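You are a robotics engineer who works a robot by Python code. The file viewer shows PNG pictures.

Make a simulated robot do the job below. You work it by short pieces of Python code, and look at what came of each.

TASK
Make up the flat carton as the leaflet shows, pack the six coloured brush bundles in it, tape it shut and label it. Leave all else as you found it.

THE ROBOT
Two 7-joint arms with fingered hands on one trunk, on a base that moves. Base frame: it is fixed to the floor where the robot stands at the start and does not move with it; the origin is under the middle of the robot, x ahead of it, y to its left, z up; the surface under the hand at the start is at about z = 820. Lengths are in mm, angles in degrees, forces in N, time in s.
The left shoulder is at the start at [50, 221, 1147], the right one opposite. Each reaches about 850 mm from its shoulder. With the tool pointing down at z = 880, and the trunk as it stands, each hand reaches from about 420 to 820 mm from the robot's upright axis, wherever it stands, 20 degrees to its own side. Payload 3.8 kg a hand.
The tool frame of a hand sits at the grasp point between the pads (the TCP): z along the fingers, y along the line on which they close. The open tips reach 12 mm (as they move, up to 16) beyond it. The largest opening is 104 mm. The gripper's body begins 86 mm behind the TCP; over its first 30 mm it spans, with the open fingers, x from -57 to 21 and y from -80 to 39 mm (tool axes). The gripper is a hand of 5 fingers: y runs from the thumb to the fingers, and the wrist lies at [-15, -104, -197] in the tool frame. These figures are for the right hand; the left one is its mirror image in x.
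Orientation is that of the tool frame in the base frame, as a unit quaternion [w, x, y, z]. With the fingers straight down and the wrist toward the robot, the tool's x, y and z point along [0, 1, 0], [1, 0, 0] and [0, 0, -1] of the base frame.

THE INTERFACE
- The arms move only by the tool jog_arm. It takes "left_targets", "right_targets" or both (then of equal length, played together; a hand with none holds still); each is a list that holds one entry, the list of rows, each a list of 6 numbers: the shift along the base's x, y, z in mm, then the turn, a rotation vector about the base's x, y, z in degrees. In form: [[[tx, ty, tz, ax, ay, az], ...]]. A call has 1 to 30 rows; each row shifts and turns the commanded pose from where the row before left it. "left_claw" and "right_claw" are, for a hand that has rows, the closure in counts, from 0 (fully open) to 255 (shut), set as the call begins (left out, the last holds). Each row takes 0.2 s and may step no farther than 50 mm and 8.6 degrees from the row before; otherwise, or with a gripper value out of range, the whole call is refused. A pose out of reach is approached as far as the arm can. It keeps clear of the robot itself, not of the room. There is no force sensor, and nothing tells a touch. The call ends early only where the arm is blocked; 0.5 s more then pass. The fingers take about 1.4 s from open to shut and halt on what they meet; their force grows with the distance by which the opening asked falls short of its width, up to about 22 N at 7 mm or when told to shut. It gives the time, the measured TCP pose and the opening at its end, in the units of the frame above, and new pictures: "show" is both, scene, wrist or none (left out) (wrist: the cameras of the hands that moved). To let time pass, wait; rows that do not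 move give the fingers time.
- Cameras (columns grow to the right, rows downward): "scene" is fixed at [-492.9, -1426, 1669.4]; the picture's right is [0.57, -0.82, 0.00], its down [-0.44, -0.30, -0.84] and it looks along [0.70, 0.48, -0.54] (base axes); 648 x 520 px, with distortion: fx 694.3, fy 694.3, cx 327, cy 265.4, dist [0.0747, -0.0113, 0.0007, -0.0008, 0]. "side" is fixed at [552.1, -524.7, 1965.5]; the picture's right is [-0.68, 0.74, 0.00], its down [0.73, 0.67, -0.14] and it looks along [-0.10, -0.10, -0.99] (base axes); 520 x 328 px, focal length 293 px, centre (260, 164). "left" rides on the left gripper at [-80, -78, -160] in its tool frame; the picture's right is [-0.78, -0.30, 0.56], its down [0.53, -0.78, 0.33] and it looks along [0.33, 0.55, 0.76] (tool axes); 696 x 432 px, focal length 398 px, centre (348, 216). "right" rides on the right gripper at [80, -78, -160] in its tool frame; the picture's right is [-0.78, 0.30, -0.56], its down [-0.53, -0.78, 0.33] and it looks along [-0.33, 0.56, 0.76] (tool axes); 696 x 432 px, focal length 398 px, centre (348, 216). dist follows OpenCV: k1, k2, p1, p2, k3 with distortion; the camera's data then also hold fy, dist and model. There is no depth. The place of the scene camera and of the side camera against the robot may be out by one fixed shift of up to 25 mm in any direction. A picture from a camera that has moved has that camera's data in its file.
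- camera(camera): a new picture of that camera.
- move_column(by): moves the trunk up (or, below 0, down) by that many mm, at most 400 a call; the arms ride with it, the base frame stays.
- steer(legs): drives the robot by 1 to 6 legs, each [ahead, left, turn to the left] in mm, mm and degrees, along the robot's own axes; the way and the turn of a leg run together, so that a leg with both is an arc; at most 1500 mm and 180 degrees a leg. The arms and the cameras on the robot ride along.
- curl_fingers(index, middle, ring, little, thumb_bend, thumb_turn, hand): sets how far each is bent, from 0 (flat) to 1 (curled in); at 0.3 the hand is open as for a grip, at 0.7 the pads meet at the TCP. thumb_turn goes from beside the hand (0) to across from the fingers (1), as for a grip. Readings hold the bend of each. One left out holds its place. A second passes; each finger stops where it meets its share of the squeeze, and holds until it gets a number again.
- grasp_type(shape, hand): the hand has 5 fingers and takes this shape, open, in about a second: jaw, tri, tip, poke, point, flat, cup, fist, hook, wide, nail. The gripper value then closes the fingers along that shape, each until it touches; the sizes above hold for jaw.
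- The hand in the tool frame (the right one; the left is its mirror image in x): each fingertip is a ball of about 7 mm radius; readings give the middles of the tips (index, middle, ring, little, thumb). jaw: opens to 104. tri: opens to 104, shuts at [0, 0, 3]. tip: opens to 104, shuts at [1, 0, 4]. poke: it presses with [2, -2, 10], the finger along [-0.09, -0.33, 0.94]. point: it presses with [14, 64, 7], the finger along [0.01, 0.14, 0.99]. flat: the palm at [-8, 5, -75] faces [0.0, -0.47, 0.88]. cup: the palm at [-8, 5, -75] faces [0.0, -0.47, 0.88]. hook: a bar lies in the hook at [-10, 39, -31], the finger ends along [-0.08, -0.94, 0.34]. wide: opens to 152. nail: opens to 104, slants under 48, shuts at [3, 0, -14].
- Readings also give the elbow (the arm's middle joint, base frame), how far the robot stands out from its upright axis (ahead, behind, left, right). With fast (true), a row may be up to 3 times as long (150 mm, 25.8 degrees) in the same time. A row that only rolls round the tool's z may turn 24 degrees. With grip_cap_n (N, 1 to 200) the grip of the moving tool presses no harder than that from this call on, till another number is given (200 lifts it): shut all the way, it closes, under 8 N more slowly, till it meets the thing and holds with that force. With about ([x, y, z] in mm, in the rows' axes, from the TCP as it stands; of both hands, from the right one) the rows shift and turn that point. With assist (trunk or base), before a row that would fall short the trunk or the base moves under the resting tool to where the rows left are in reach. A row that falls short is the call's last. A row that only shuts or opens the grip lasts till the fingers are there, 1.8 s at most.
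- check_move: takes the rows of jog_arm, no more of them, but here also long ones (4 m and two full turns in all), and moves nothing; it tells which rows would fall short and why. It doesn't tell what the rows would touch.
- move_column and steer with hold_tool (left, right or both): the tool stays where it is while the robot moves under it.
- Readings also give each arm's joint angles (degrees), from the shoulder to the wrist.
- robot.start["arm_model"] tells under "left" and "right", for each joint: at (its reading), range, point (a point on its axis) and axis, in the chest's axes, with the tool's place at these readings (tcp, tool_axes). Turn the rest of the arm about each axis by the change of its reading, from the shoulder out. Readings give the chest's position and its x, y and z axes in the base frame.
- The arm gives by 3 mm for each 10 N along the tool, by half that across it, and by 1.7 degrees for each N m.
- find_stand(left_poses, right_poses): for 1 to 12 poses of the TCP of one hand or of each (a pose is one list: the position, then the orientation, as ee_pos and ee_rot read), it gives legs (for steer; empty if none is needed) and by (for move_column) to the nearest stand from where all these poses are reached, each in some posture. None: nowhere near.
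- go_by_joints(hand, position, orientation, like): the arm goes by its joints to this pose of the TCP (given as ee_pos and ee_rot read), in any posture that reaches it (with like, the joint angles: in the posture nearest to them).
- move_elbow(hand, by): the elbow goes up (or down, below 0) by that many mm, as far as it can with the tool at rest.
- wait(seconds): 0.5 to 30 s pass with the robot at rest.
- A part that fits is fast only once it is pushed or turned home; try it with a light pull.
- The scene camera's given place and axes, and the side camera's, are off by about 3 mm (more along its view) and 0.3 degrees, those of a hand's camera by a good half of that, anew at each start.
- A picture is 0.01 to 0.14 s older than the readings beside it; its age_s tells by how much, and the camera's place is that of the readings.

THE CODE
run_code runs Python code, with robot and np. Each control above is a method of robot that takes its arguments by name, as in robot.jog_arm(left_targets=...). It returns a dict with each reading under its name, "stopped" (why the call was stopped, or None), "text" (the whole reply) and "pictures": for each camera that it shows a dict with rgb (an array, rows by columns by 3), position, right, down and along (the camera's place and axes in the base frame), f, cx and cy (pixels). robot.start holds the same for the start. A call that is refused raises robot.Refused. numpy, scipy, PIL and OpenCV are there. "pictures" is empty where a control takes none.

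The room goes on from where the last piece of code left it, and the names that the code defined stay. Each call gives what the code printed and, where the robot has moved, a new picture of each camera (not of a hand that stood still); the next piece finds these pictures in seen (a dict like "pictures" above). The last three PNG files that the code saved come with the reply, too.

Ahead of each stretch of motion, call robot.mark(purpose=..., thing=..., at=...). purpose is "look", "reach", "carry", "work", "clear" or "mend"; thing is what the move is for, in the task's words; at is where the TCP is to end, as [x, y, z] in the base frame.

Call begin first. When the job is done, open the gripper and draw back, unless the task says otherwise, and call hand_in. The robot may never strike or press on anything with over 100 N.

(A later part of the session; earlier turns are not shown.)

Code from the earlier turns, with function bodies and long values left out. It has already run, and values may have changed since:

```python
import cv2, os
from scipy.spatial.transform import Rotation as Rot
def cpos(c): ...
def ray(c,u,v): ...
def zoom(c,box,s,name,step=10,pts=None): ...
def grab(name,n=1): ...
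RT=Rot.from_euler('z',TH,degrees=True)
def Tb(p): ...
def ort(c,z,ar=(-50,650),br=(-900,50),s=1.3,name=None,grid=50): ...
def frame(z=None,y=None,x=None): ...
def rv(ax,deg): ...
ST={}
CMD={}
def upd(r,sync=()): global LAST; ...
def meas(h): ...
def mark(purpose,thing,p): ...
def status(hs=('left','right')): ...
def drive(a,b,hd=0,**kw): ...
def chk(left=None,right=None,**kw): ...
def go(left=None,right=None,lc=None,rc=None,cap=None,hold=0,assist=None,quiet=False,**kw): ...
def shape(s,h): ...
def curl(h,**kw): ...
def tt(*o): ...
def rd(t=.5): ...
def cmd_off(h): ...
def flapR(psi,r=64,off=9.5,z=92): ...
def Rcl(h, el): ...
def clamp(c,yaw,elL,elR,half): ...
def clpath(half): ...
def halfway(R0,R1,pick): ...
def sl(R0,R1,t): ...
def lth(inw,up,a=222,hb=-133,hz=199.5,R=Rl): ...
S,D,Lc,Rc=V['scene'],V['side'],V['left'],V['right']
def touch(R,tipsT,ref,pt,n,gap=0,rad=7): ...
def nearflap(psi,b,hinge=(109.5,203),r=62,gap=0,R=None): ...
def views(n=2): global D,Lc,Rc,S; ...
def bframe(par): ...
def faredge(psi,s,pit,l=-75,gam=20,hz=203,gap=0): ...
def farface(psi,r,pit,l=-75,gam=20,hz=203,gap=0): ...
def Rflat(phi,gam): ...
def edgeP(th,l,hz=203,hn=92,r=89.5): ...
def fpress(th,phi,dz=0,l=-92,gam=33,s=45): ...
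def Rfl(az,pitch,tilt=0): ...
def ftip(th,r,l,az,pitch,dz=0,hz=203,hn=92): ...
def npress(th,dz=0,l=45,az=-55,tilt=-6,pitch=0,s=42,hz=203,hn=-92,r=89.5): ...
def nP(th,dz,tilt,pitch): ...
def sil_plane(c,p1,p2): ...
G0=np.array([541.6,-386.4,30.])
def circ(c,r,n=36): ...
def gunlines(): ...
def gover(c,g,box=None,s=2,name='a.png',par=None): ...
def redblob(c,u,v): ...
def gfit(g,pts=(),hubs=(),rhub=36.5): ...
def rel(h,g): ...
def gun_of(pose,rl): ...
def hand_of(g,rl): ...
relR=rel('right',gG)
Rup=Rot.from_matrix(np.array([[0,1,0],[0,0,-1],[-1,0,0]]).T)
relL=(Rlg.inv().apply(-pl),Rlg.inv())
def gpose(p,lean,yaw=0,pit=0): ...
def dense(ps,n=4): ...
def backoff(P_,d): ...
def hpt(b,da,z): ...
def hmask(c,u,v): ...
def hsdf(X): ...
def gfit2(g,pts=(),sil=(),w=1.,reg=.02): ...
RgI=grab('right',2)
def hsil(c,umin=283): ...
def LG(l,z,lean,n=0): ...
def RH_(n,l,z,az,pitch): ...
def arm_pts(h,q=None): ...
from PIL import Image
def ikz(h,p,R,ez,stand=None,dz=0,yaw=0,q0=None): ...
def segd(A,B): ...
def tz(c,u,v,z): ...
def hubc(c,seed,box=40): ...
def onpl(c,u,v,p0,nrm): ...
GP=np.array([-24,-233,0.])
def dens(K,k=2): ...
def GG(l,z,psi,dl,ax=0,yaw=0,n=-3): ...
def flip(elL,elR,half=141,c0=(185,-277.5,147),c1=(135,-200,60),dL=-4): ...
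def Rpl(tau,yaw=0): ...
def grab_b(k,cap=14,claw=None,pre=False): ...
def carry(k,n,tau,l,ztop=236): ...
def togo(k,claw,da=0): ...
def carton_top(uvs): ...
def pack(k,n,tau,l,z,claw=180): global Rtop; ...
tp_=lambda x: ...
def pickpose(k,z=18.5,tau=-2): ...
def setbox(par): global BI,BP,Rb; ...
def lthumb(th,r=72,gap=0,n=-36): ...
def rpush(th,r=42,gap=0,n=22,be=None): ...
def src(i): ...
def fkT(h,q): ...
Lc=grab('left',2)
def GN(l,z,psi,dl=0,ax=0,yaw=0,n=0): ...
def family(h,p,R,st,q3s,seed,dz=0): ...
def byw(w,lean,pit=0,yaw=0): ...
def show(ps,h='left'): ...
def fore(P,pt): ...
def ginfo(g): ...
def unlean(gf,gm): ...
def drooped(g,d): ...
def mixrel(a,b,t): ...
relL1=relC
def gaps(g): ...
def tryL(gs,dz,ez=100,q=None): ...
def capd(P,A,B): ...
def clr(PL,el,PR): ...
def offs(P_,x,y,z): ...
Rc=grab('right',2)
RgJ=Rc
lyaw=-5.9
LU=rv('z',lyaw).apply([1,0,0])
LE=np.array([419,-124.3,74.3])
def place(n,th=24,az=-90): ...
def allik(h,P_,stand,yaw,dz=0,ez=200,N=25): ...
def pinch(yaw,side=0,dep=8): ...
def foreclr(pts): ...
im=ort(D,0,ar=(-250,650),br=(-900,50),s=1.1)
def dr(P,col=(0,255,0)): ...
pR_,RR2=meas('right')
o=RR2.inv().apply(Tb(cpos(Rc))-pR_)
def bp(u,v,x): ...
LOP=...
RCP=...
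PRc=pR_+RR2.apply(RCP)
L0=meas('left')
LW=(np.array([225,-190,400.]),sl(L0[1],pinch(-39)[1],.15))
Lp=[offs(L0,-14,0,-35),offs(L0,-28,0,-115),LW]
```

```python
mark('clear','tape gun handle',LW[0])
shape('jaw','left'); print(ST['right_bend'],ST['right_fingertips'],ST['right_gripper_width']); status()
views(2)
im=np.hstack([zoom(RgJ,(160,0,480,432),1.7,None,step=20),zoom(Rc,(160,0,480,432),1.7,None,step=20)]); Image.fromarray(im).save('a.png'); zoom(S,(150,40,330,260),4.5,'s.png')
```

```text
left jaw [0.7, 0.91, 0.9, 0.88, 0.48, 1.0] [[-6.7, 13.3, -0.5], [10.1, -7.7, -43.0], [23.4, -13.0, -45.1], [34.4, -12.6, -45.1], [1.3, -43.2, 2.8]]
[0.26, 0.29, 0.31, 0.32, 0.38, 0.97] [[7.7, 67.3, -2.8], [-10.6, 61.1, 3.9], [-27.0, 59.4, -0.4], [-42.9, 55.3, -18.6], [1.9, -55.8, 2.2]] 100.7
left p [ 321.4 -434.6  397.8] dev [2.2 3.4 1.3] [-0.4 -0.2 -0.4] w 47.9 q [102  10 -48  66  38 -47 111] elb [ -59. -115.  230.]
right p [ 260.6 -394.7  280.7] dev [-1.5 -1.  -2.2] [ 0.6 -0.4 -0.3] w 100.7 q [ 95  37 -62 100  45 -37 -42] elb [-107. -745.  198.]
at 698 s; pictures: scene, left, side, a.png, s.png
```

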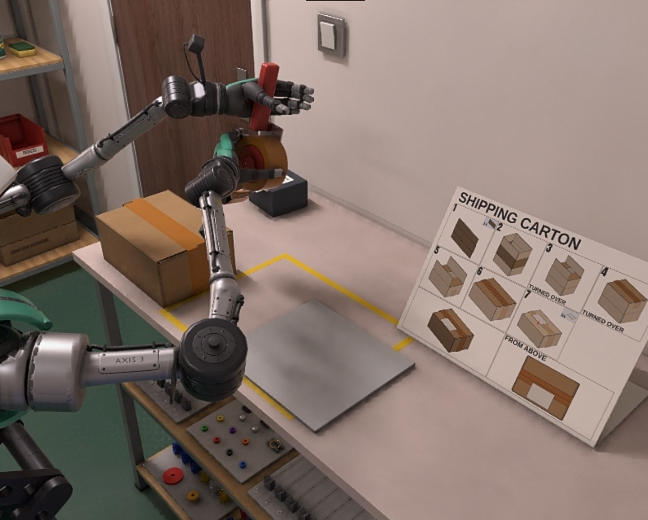

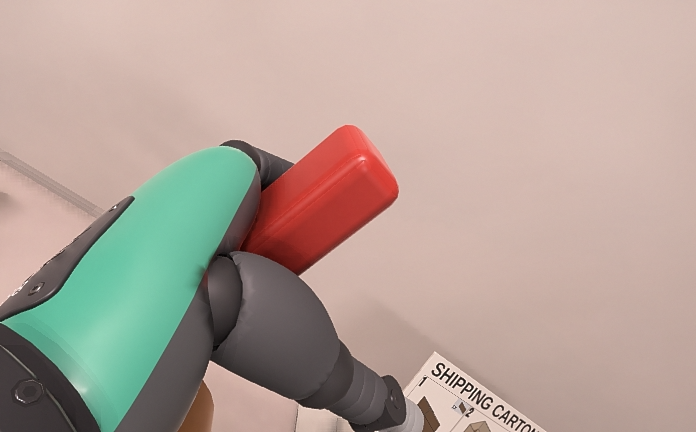

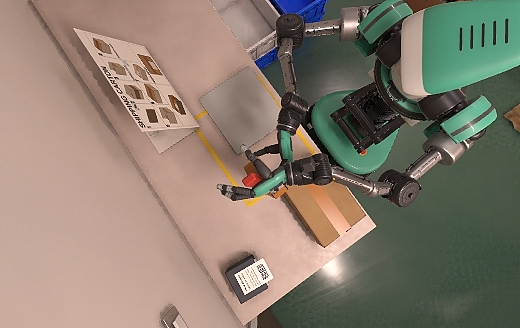

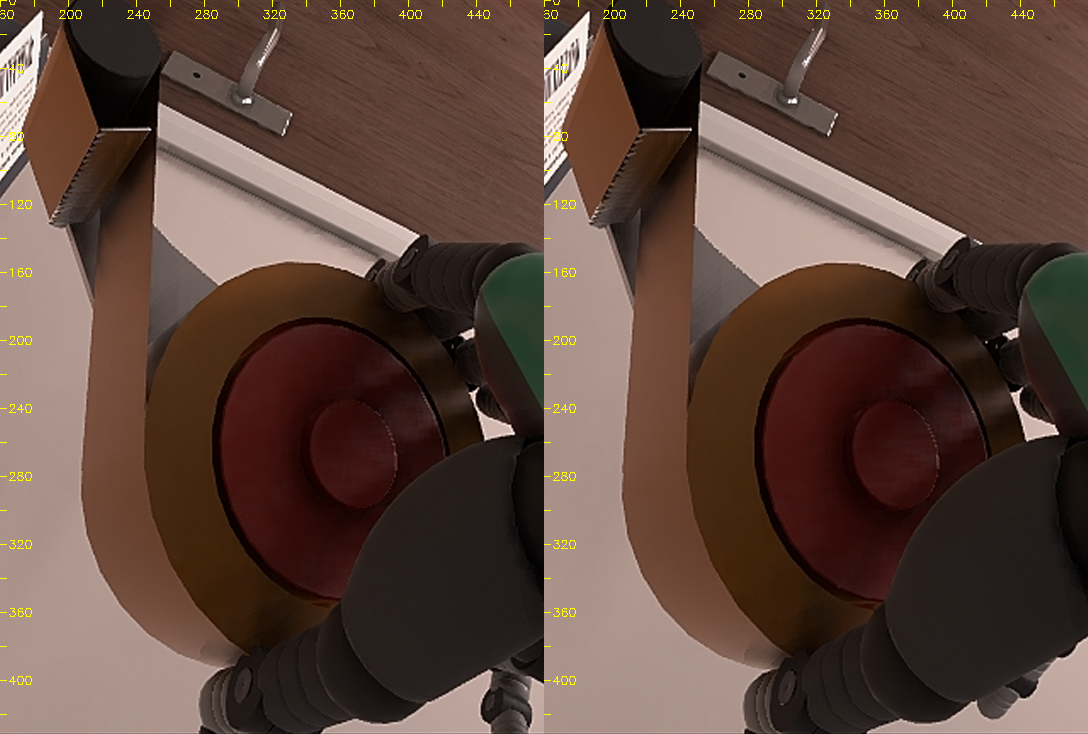

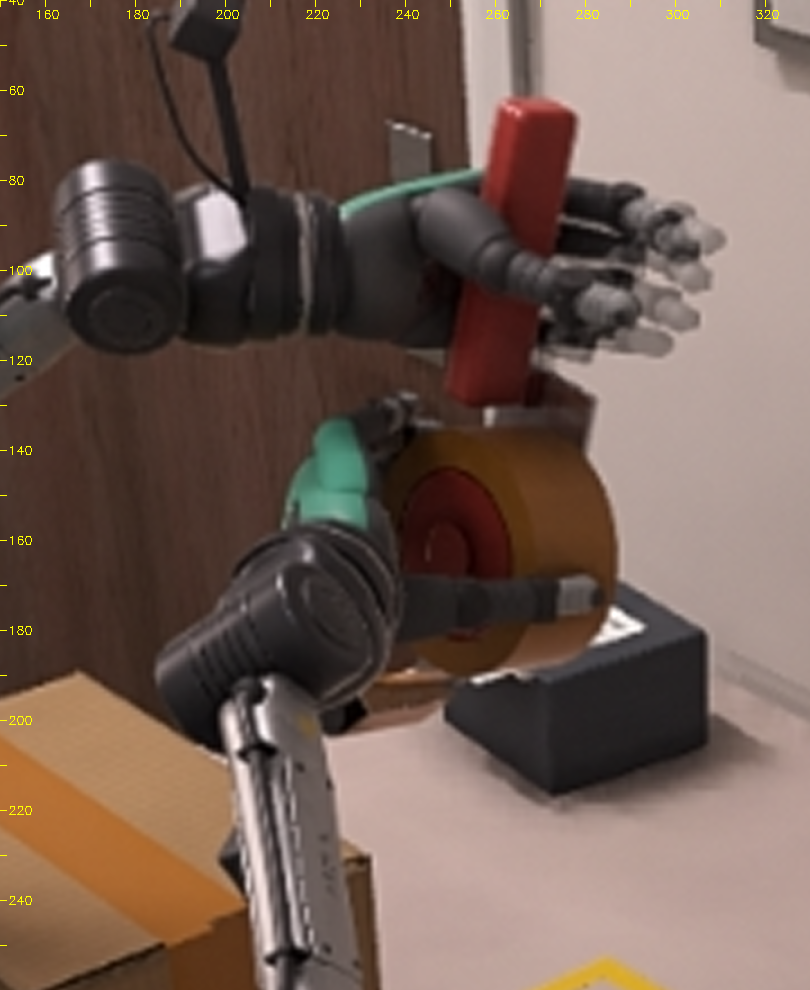

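```python
rd(.5); print(ST['left_bend'],ST['right_bend'])
assert max(ST['left_bend'][:4])<.45
CMD['left']=meas('left'); L0=CMD['left']
Lp=[offs(L0,-14,0,-35),offs(L0,-28,0,-115),LW]
go(left=Lp,blend=.8,v=34)
print(ST['right_bend'],ST['right_fingertips'])
views(3)
zoom(Rc,(160,0,480,432),2.4,'r.png',step=20)
```

```text
[0.33, 0.3, 0.3, 0.3, 0.3, 0.97] [0.27, 0.29, 0.31, 0.32, 0.37, 0.97]
left p [ 220.9 -191.6  399.9] dev [-4.1 -1.6 -0.1] [-0.2  0.5  0.5] w 101.1 q [ 87  48 -30 101  63 -63 114] elb [-148.   63.  190.]
[0.27, 0.29, 0.31, 0.32, 0.38, 0.97] [[6.8, 66.0, -2.5], [-9.7, 59.7, 4.0], [-27.0, 59.4, -0.4], [-42.9, 55.3, -18.6], [1.9, -55.8, 2.2]]
at 702 s; pictures: scene, left, side, r.png
```

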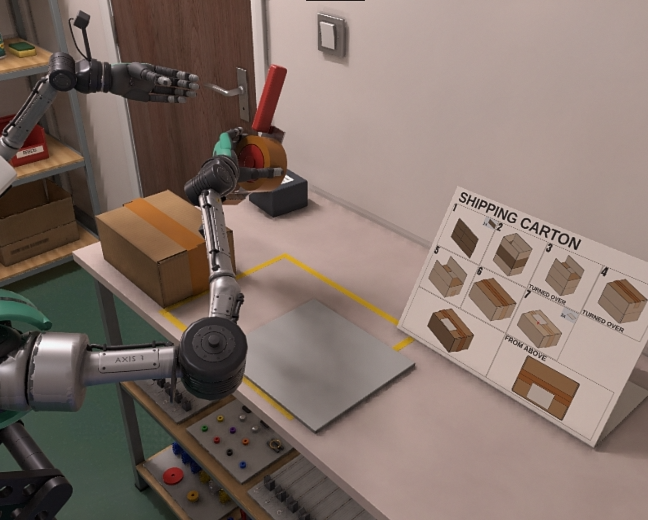

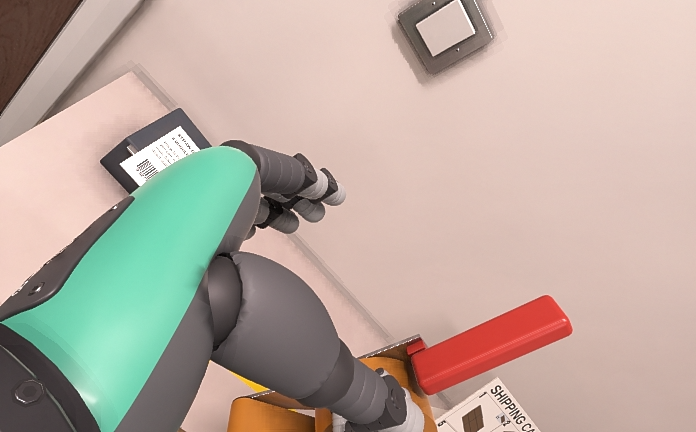

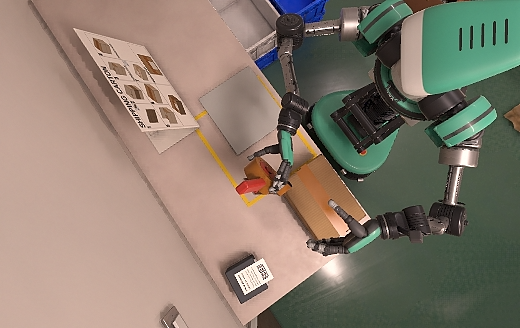

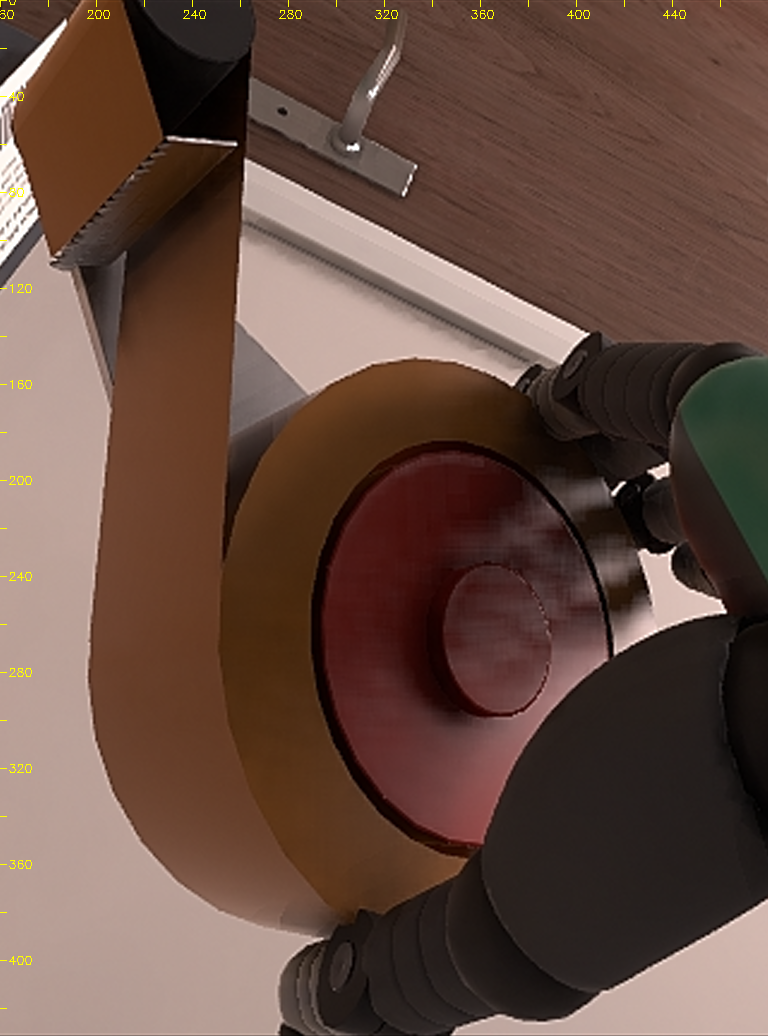

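```python
def gfitR(c,btop,bbot,broot,knob,extra=(),g0=None):
    g0=g0 or gun_of(meas('right'),relR)
    return gfit(g0,[('knob',c,*knob),('btop',c,*btop),('bbot',c,*bbot),('broot',c,*broot)]+list(extra))
gK=gfitR(Rc,(228,57),(181,110),(257,59.5),(367.5,266.5),[('hend',Lc,563,315),('hend',S,279,66)])
relR2=rel('right',gK); print(np.degrees((relR2[1]*relR[1].inv()).as_rotvec()),(relR2[0]+relR2[1].apply([-56.3,-106.4,0])))
gI=gfit(gun_of((Tb(cpos(RgI))-(meas('right')[1]).apply(o),meas('right')[1]),relR),[('knob',RgI,366,268),('btop',RgI,219,63),('broot',RgI,247,65),('bbot',RgI,173,119)]) if 0 else None
gover(Rc,gK,(160,0,480,432),2.4,'r.png'); gover(S,gK,(190,40,330,230),5,'s.png')
```

```text
rms 0.53
[-0.8  9.  -0.6] [10.6  4.4 -1.9]
at 702 s; pictures: r.png, s.png
```

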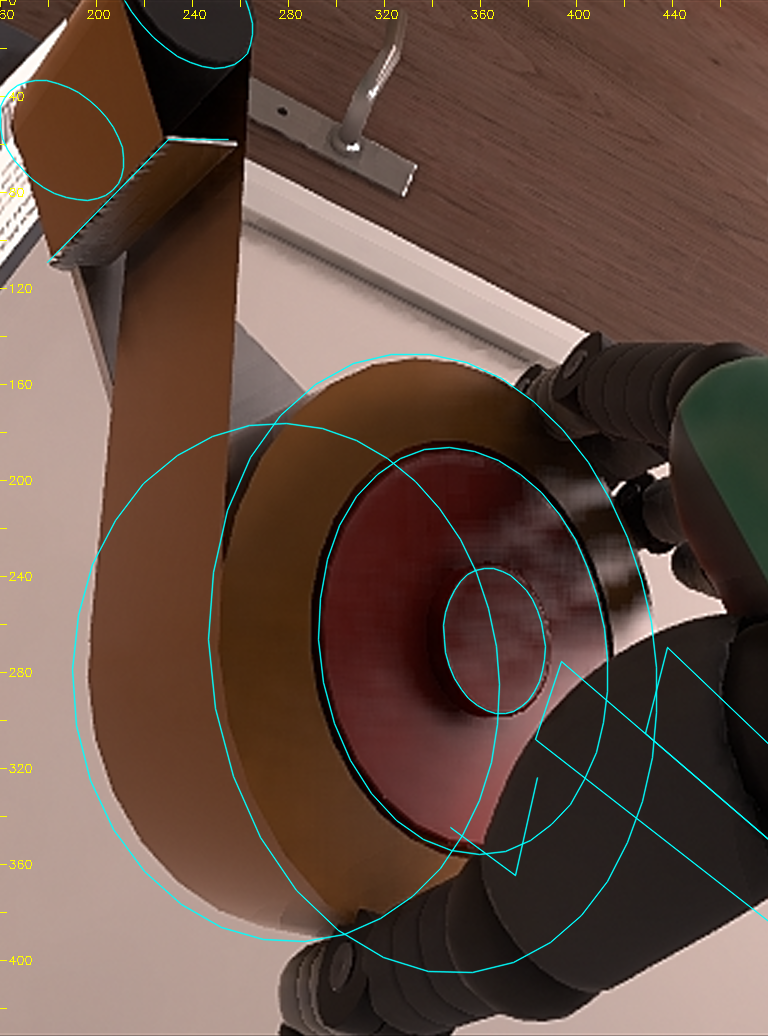

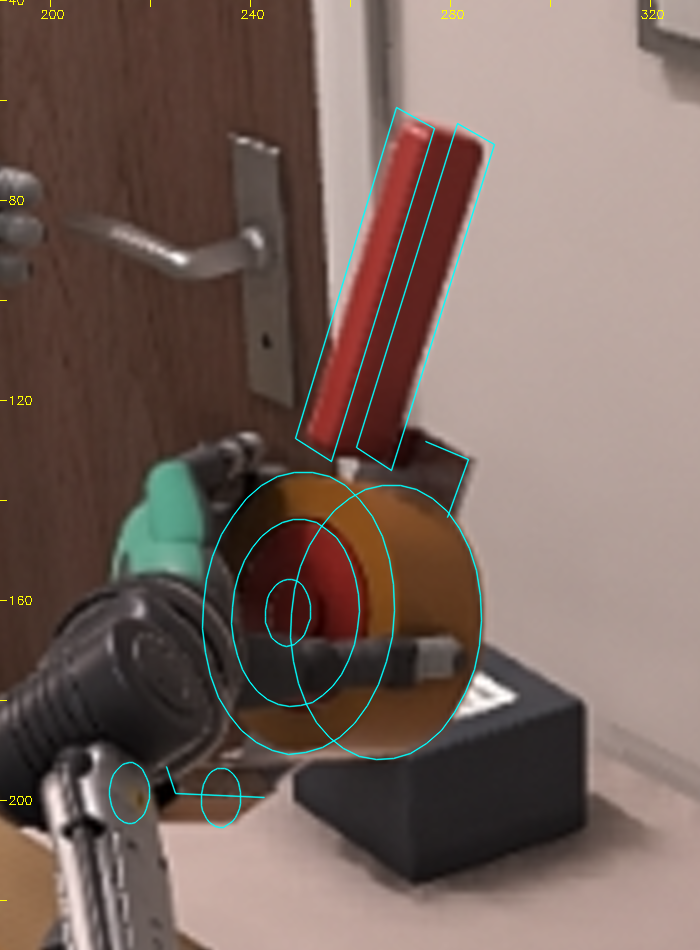

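```python
RgK=Rc
rd(.5); print(ST['right_bend'],ST['right_fingertips'],ST['right_gripper_width'],ST['time_s'])
Rc=grab('right',3)
def flow(c0,c1,pts):
    a,b=[cv2.cvtColor(c['rgb'],cv2.COLOR_RGB2GRAY) for c in(c0,c1)]
    p=np.array(pts,np.float32).reshape(-1,1,2); q,st,_=cv2.calcOpticalFlowPyrLK(a,b,p,None,winSize=(25,25),maxLevel=3); return q.reshape(-1,2)
FP=[(228,57),(181,110),(257,59.5),(345,250),(320,200)]
print((flow(RgK,Rc,FP)-FP).round(2))
```

```text
[0.27, 0.29, 0.31, 0.32, 0.38, 0.97] [[6.8, 66.0, -2.5], [-9.7, 59.7, 4.0], [-27.0, 59.4, -0.4], [-42.9, 55.3, -18.6], [1.9, -55.8, 2.2]] 101.3 702.4
[[ 0.1 -0. ]
 [-0.1  0.2]
 [ 0.1  0. ]
 [ 0.1  0.1]
 [ 0.  -0.1]]
at 702 s; pictures: scene, side
```

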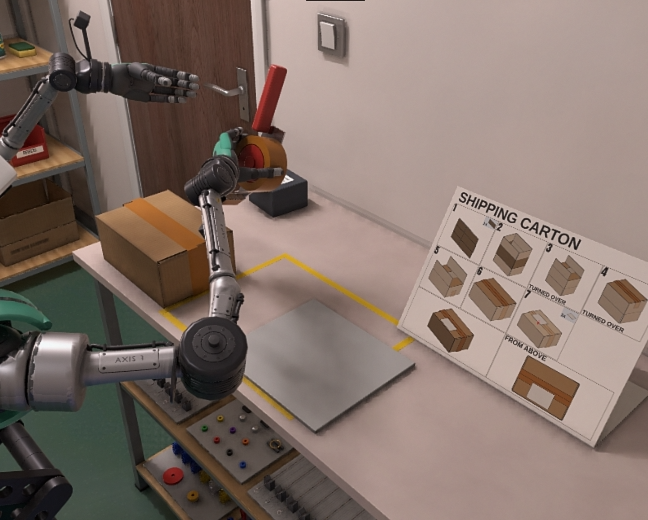

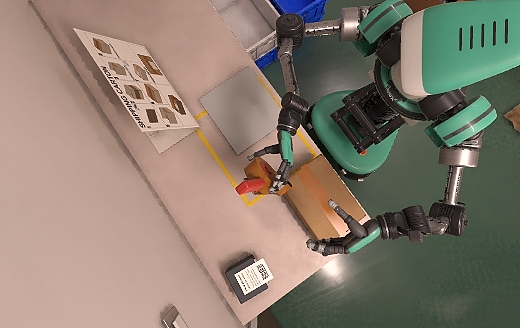

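```python
GT=(G0+[-4,8,0],Rot.identity())
LAY=hand_of(GT,relR2); print(LAY[0],LAY[1].as_matrix().round(2))
for P_ in[meas('right'),(LAY[0]+[-30,20,100],LAY[1]),LAY]:
    q,e,pts=ikz('right',P_[0],P_[1],220,stand=(-315,-345),yaw=11,q0=[95,37,-62,100,45,-37,-42]); print(q.round(),round(e),pts[3].round(),pts[5].round())
mark('carry','tape gun',LAY[0])
drive(-315,-345,11,hold_tool='right')
status(); print(ST['right_bend'],ST['right_fingertips'])
Rc=grab('right',3); print((flow(RgK,Rc,FP)-FP).round(2))
```

```text
[ 477.3 -495.8   30.3] [[-0.1  1.  -0. ]
 [ 1.   0.  -0.2]
 [-0.2 -0.  -1. ]]
[ 93.  73. -56. 137.  43. -46. -22.] 0 [ -29. -793.  220.] [  69. -497.  327.]
[101.  33. -63.  65.  47. -87.  29.] 0 [  91. -632.  220.] [ 348. -457.  330.]
[103.  35. -86.  58.  59. -67.  33.] 0 [  90. -636.  220.] [ 378. -477.  230.]
stand [-313.8 -349.1] 11.200000000000001
left p [295.1 -45.  399.1] dev [0. 0. 0.] [0. 0. 0.] w 101.1 q [ 87  48 -30 101  63 -63 114] elb [-114.  128.  185.]
right p [ 261.1 -394.2  282.6] dev [0. 0. 0.] [0. 0. 0.] w 102.4 q [ 88  72 -50 137  43 -47 -24] elb [ -30. -791.  215.]
[0.29, 0.33, 0.31, 0.32, 0.39, 0.97] [[7.1, 62.8, -2.1], [-9.8, 53.8, 5.5], [-27.0, 59.4, -0.4], [-42.9, 56.0, -17.9], [0.7, -54.9, 1.9]]
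[[ 18.5  12.8]
 [ 18.9 -38.7]
 [ 38.3  20.6]
 [  3.4   0.5]
 [ 16.8  -4.6]]
at 706 s; pictures: scene, left, side
```

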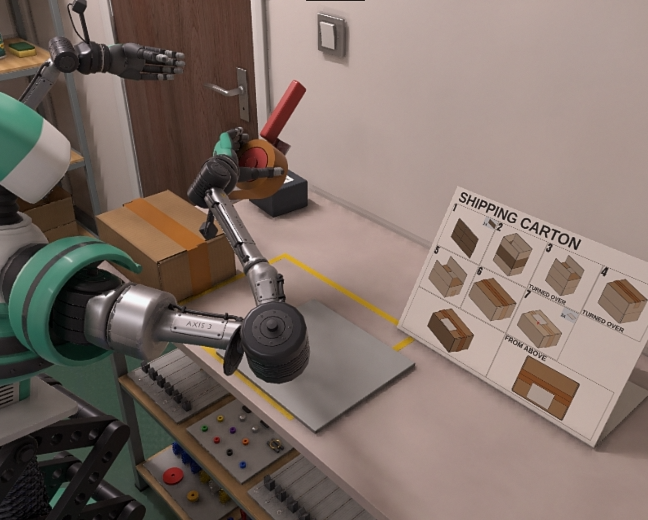

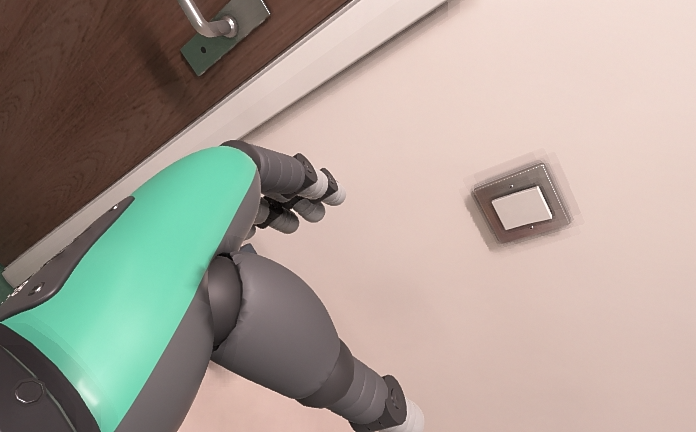

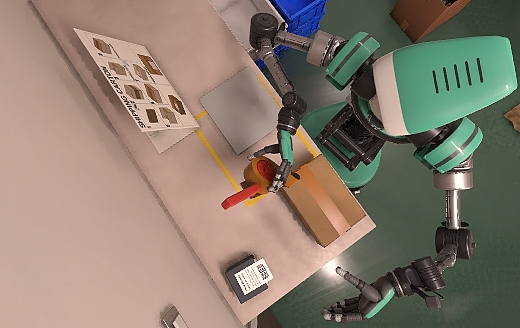

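```python
views(3); RgL=Rc
zoom(Rc,(120,0,500,432),2.4,'r.png',step=20); zoom(S,(170,60,330,260),5,'s.png'); zoom(D,(205,130,315,225),9,'d.png',step=5)
```

```text
at 706 s; pictures: r.png, s.png, d.png
```

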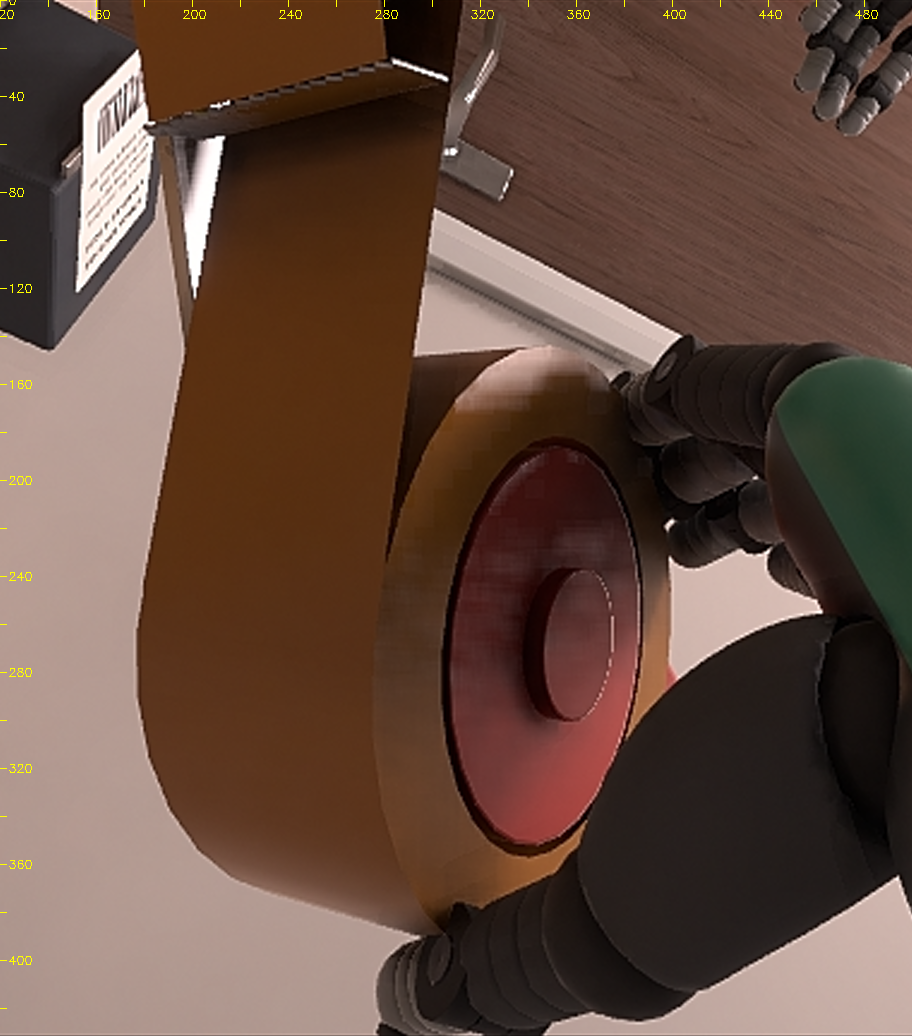

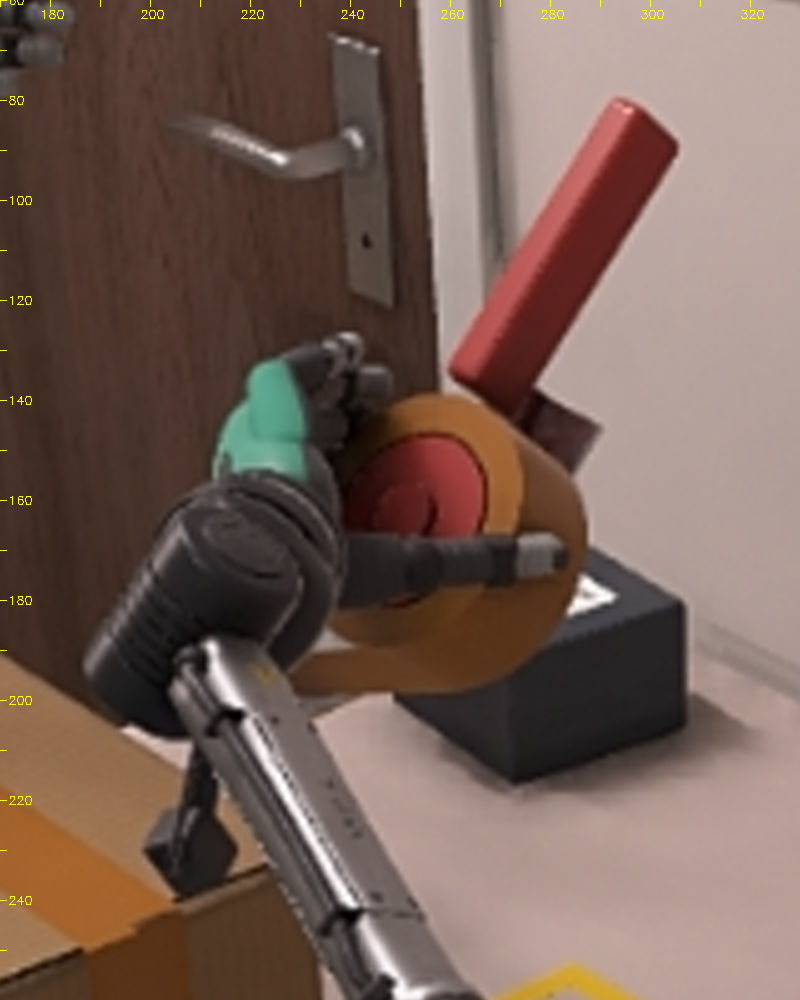

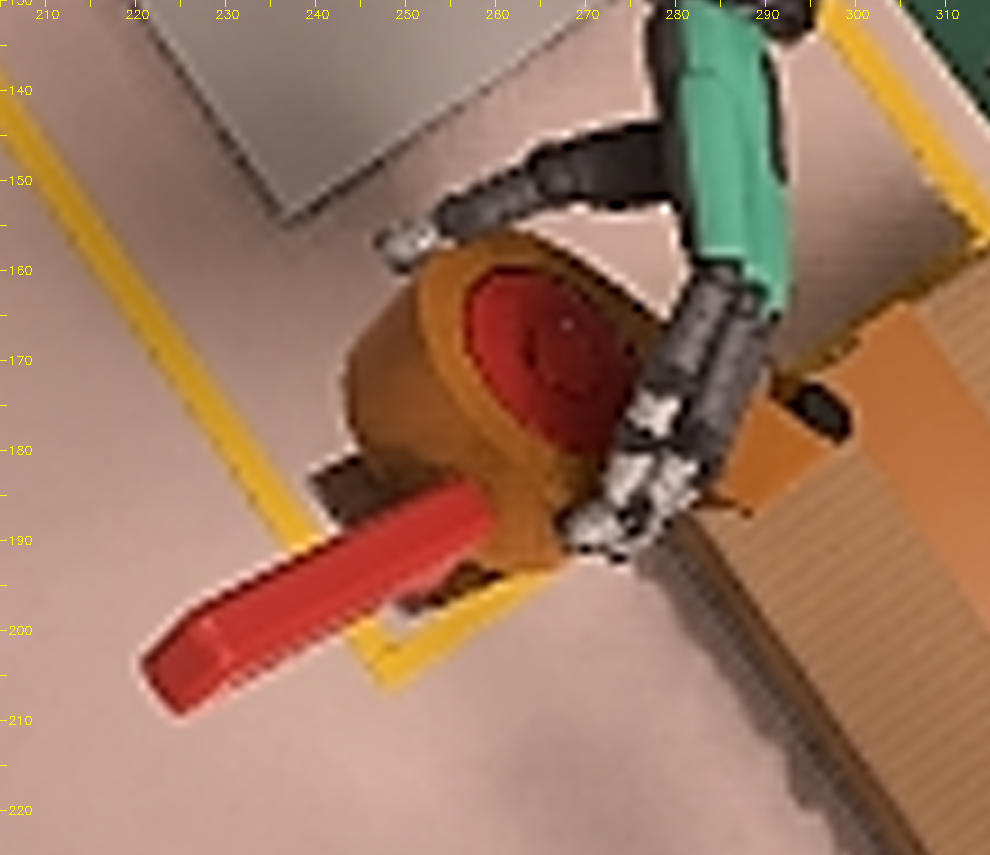

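```python
g0_=gun_of(meas('right'),relR2); c_=g0_[0]+g0_[1].apply([-56.3,-106.4,0]); Rr_=rv('b',20)*g0_[1]; g0_=(c_-Rr_.apply([-56.3,-106.4,0]),Rr_)
gK=gfitR(Rc,(282,25.5),(180,52.5),(306,33),(361,268),[('hend',S,300,84),('hend',D,225,204.5),('roller',D,295.5,175.5),('knob',S,250.5,163),('knob',D,268,168)],g0=g0_)
relR3=rel('right',gK); print(np.degrees((relR3[1]*relR[1].inv()).as_rotvec()),(relR3[0]+relR3[1].apply([-56.3,-106.4,0])))
P_=np.array(ST['right_fingertips']); X=relR3[1].inv().apply(P_-relR3[0])-[-56.3,-106.4,0]; print(X.round(),np.linalg.norm(X[:,:2],axis=1).round(1))
print('gravity in gun frame',gK[1].inv().apply([0,0,-1]).round(2),'in tool',meas('right')[1].inv().apply([0,0,-1]).round(2))
gover(Rc,gK,(120,0,500,432),2.4,'r.png'); gover(S,gK,(170,60,330,260),5,'s.png')
```

```text
rms 1.33
[-1.2 31.  -2.8] [21.7  3.7  0.4]
[[ 59. -11.   9.]
 [ 50. -29.  12.]
 [ 56. -40.  26.]
 [ 54. -44.  49.]
 [-58. -18.  11.]] [60.4 58.3 69.4 69.4 61.2]
gravity in gun frame [-0.1  0.7 -0.7] in tool [ 1.  -0.1  0.2]
at 706 s; pictures: r.png, s.png
```

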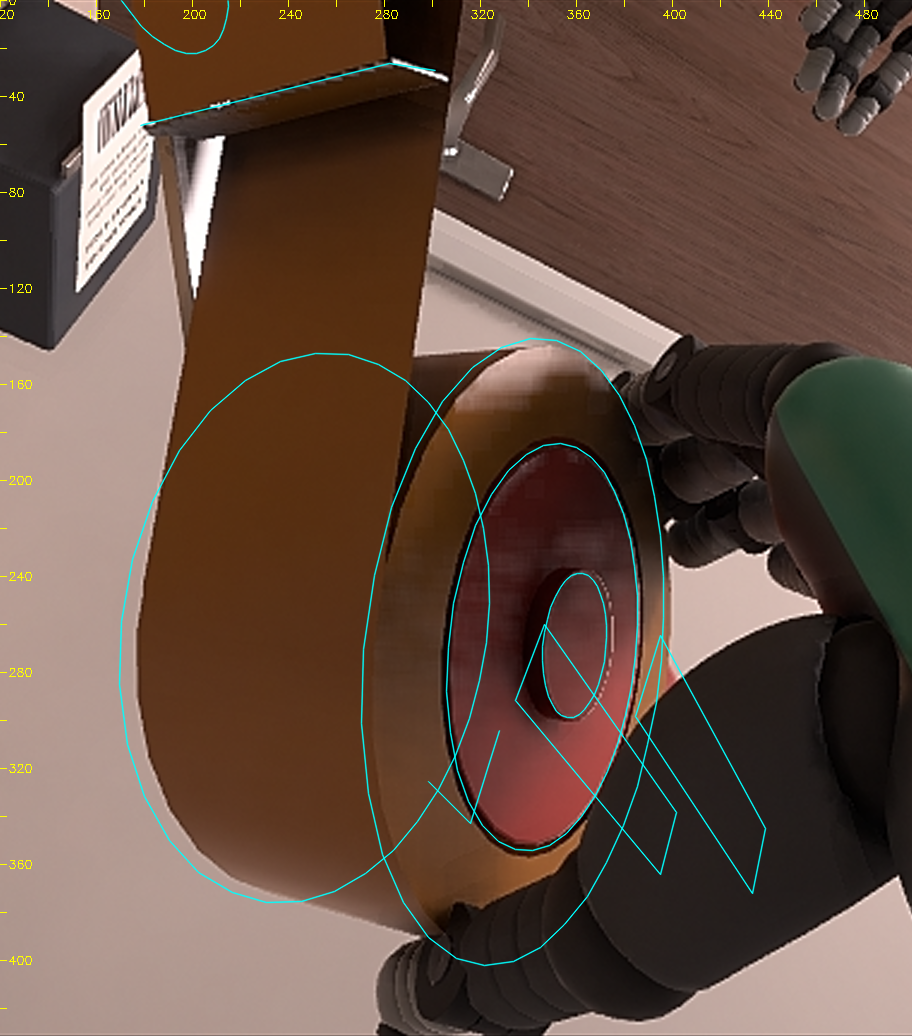

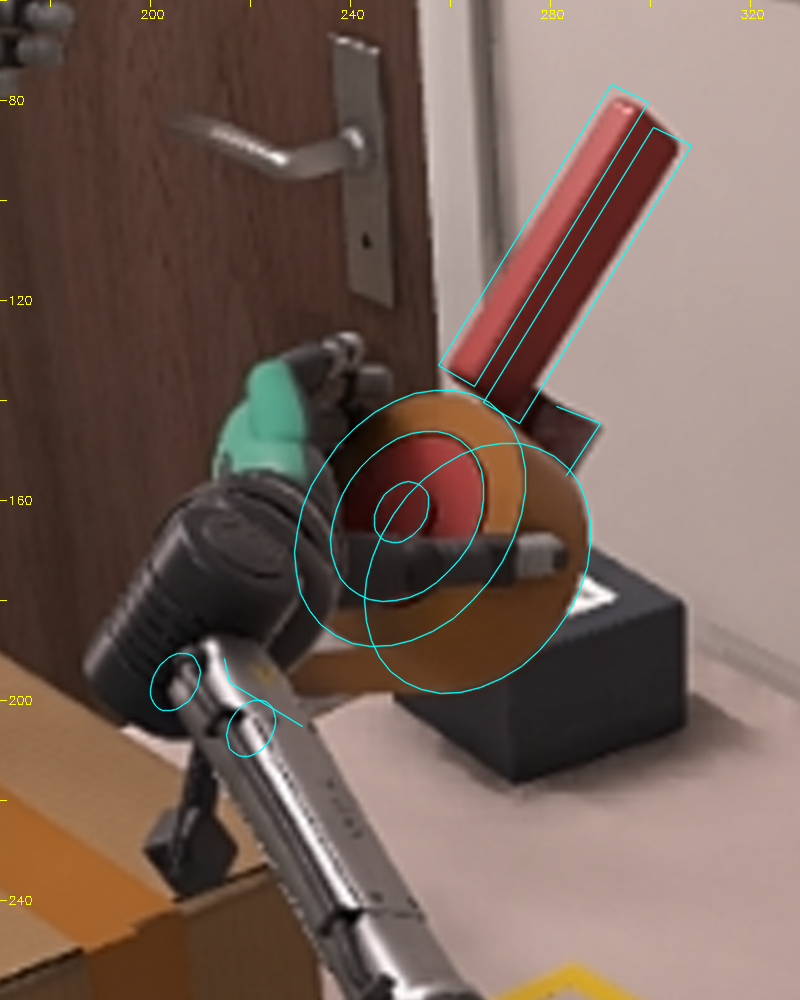

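```python
print('gun',gK[0].round(),(gK[1]*Rup.inv()).as_rotvec(degrees=True).round(),'grip',(gK[0]+gK[1].apply(GP)).round())
for b in(-570,-607,-640): print(b,(relL1[0]+relL1[1].apply(hpt(b,0,31))).round(1),(relL[0]+relL[1].apply(hpt(b,0,31))).round(1))
print(np.degrees((relL1[1]*relL[1].inv()).as_rotvec()))
lH=hand_of(gK,relL1); print(lH[0].round(),lH[1].as_matrix().round(2))
for P_ in[backoff(lH,110),lH]:
    q,e,pts=ikz('left',P_[0],P_[1],230,q0=[102,10,-48,66,38,-48,112]); print(q.round(),round(e),pts[3].round(),pts[5].round())
print('shoulder',arm_pts('left')[1].round(),'right pts',arm_pts('right')[3:6].round())
```

```text
gun [ 183. -326.  190.] [ 5. 44.  2.] grip [ 345. -365.  355.]
-570 [ 52.4 -12.  -72.2] [ 56.    3.5 -62.7]
-607 [ 15.8  -7.1 -69.9] [ 19.    3.5 -62.7]
-640 [-16.9  -2.7 -67.8] [-14.    3.5 -62.7]
[-0.6  3.6 -7.6]
[ 378. -424.  333.] [[-0.6  0.7  0.4]
 [ 0.   0.5 -0.9]
 [-0.8 -0.5 -0.3]]
[101.   3. -37.  77.  48. -85. 118.] 0 [ 11. -58. 230.] [ 174. -212.  471.]
[100. -15. -34.  58.  33. -77. 115.] 0 [  14. -150.  230.] [ 217. -307.  436.]
shoulder [-277. -112.  229.] right pts [[ -30. -790.  214.]
 [  20. -702.  255.]
 [  68. -497.  329.]]
at 706 s; pictures: none, as the robot has not moved
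```

```python
CMD['left']=meas('left'); CMD['right']=meas('right')
lH=offs(hand_of(gK,relL1),0,-4,-7); pre=backoff(lH,108)
L0=CMD['left']; Lp=[((L0[0]+pre[0])/2+[-10,0,12],sl(L0[1],pre[1],.6)),pre]
print(np.degrees((pre[1]*L0[1].inv()).magnitude()))
mark('mend','tape gun handle',lH[0])
go(left=Lp,blend=1.5,v=32,w=6)
views(3); print(ST['right_fingertips'])
FP=[(282,25.5),(180,52.5),(306,33),(345,250),(340,190)]; print((flow(RgL,Rc,FP)-FP).round(1))
gover(Lc,gK,None,1.5,'l.png'); gover(S,gK,(130,30,330,260),4.4,'s.png')
```

```text
24.31227244987145
left p [ 328.5 -326.1  374.6] dev [-1.2  1.2  2.1] [-0.2  0.   0.4] w 101.1 q [108  11 -49  79  60 -79 125] elb [ -0. -24. 260.]
[[7.1, 62.8, -2.1], [-9.6, 55.1, 6.1], [-27.0, 59.4, -0.4], [-42.9, 56.0, -17.9], [0.7, -54.9, 1.9]]
[[ 1.3 -0. ]
 [ 1.  -0.5]
 [ 0.7 -0.2]
 [ 0.2  0.2]
 [ 0.1  0.2]]
at 708 s; pictures: scene, left, side, l.png, s.png
```

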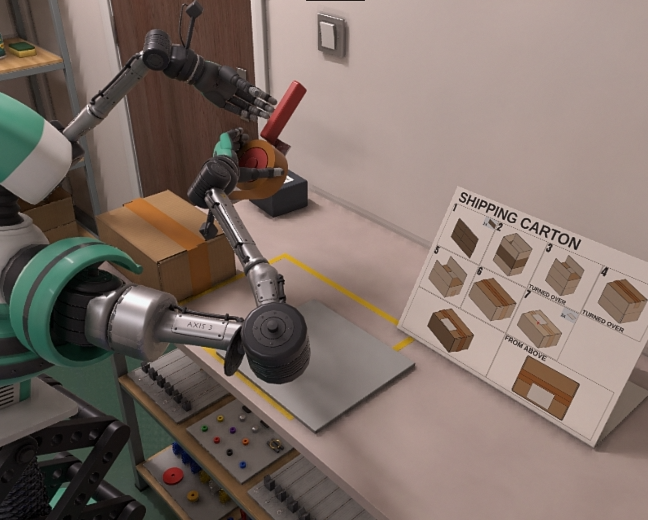

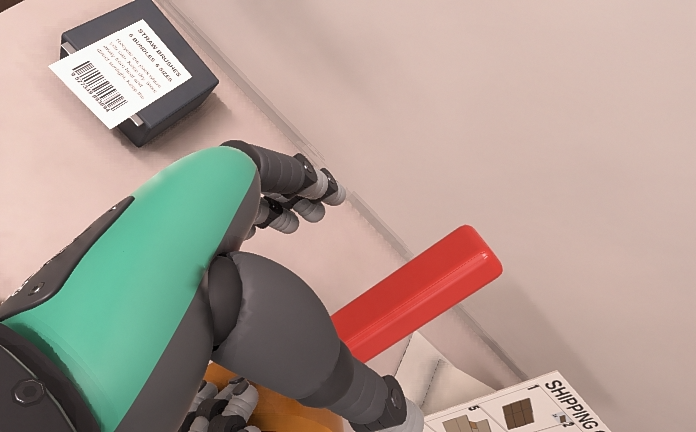

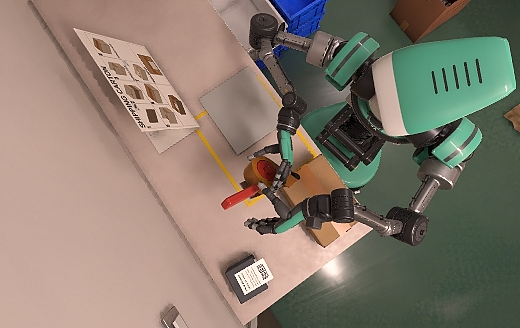

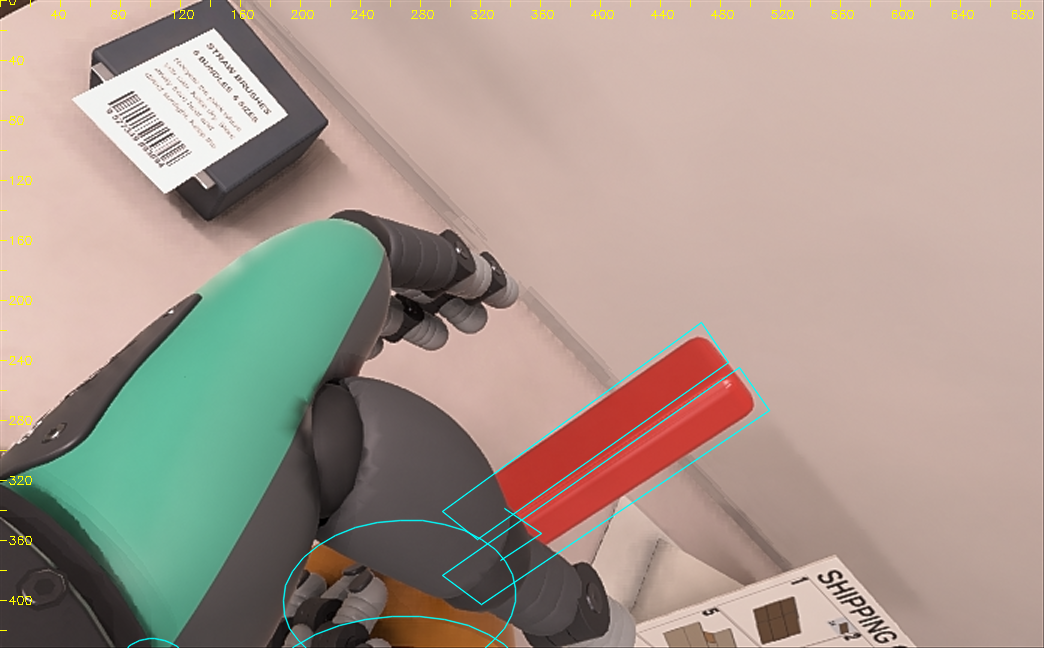

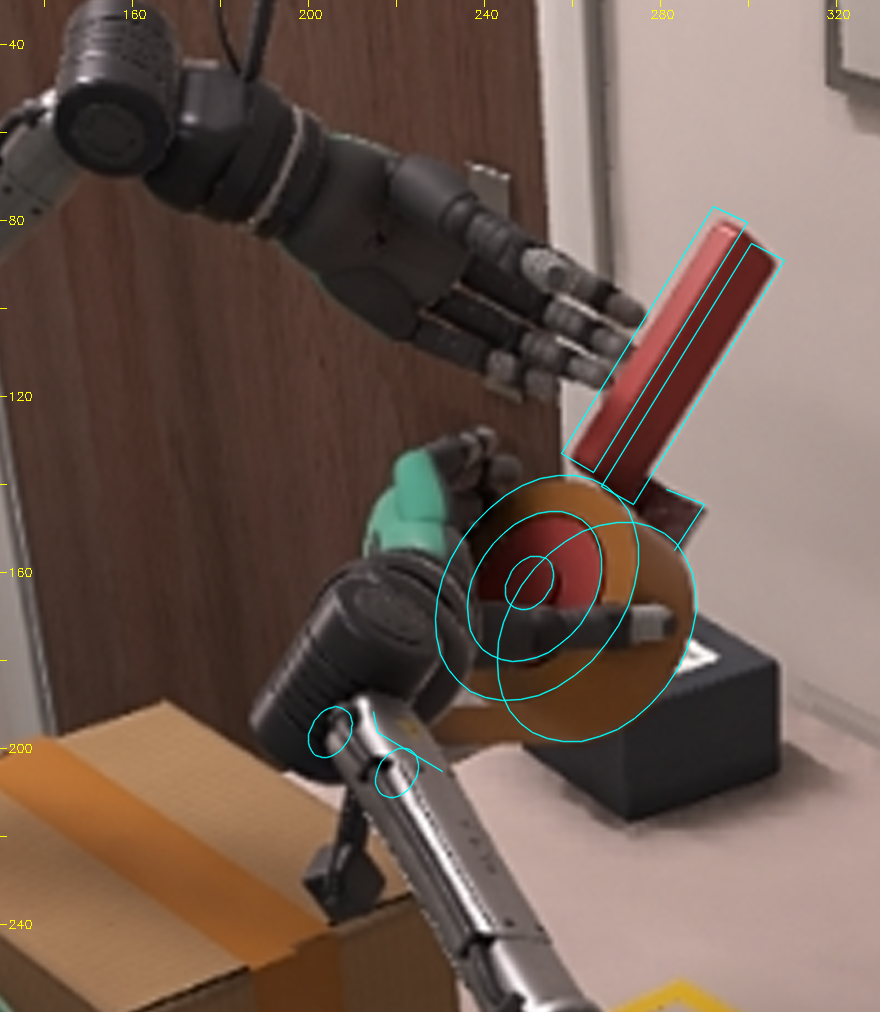

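```python
LbA=Lc
m=hmask(Lc,430,280); ct=max(cv2.findContours(m,cv2.RETR_EXTERNAL,cv2.CHAIN_APPROX_NONE)[0],key=len)[:,0,:].astype(float); ct=ct[ct[:,0]>372][::6]
gK2=gfit2(gK,[('knob',Rc,361,268),('btop',Rc,283,25.5),('bbot',Rc,181,52),('hend',S,300,84.5),('hend',D,225,204.5)],[(Lc,ct)],w=.5)
print((gK2[0]+gK2[1].apply(GP))-(gK[0]+gK[1].apply(GP)))
lH=offs(hand_of(gK2,relL1),0,-4,-6)
d=CMD['left'][0]-meas('left')[0]
go(left=[offs(lH,0,-3,-45),(lH[0]+d*.5,lH[1])],v=26,blend=.7)
LgC=grab('left',1); Rc=grab('right',1); print((flow(RgL,Rc,FP)-FP).round(1))
curl('left',index=1,middle=1,ring=1,little=1)
rd(.5); print(ST['left_bend'],ST['left_fingertips'],ST['right_fingertips'])
views(2); print((flow(RgL,Rc,FP)-FP).round(1))
zoom(LgC,(100,100,500,432),2,'a.png'); zoom(Lc,(100,100,500,432),2,'l.png'); zoom(S,(170,30,350,230),4.8,'s.png')
```

```text
rms 0.44
[-0.2  0.4 -2.3]
left p [ 371.5 -421.9  335.2] dev [-0.4 -0.   0.8] [-0.   0.2  0.1] w 101.1 q [111  -3 -58  61  58 -68 126] elb [ 15. -92. 276.]
[[  3.5  -0.9]
 [  1.5  -1.2]
 [  2.1  -1.2]
 [-12.  103.9]
 [  0.9   0.3]]
left [0.63, 0.67, 0.64, 0.59, 0.33, 0.97] [[-8.0, 15.2, 5.1], [10.5, 16.5, -0.9], [28.4, 16.5, 0.0], [46.9, 19.2, -9.2], [0.2, -59.0, 1.7]]
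[0.75, 0.76, 0.75, 0.7, 0.3, 0.97] [[-5.2, -3.7, -3.3], [10.7, -1.1, -10.3], [26.8, -2.4, -8.7], [40.2, 7.1, -10.5], [-0.7, -60.3, 2.8]] [[7.8, 64.7, -0.7], [-10.2, 55.7, 6.6], [-27.0, 59.4, -0.4], [-42.9, 56.0, -17.9], [1.0, -55.8, 1.7]]
[[ -9.4   1.8]
 [ -4.4   5.6]
 [ -2.7   3.5]
 [-13.  107.9]
 [ -3.7  -0.2]]
at 712 s; pictures: scene, left, side, a.png, l.png, s.png
```

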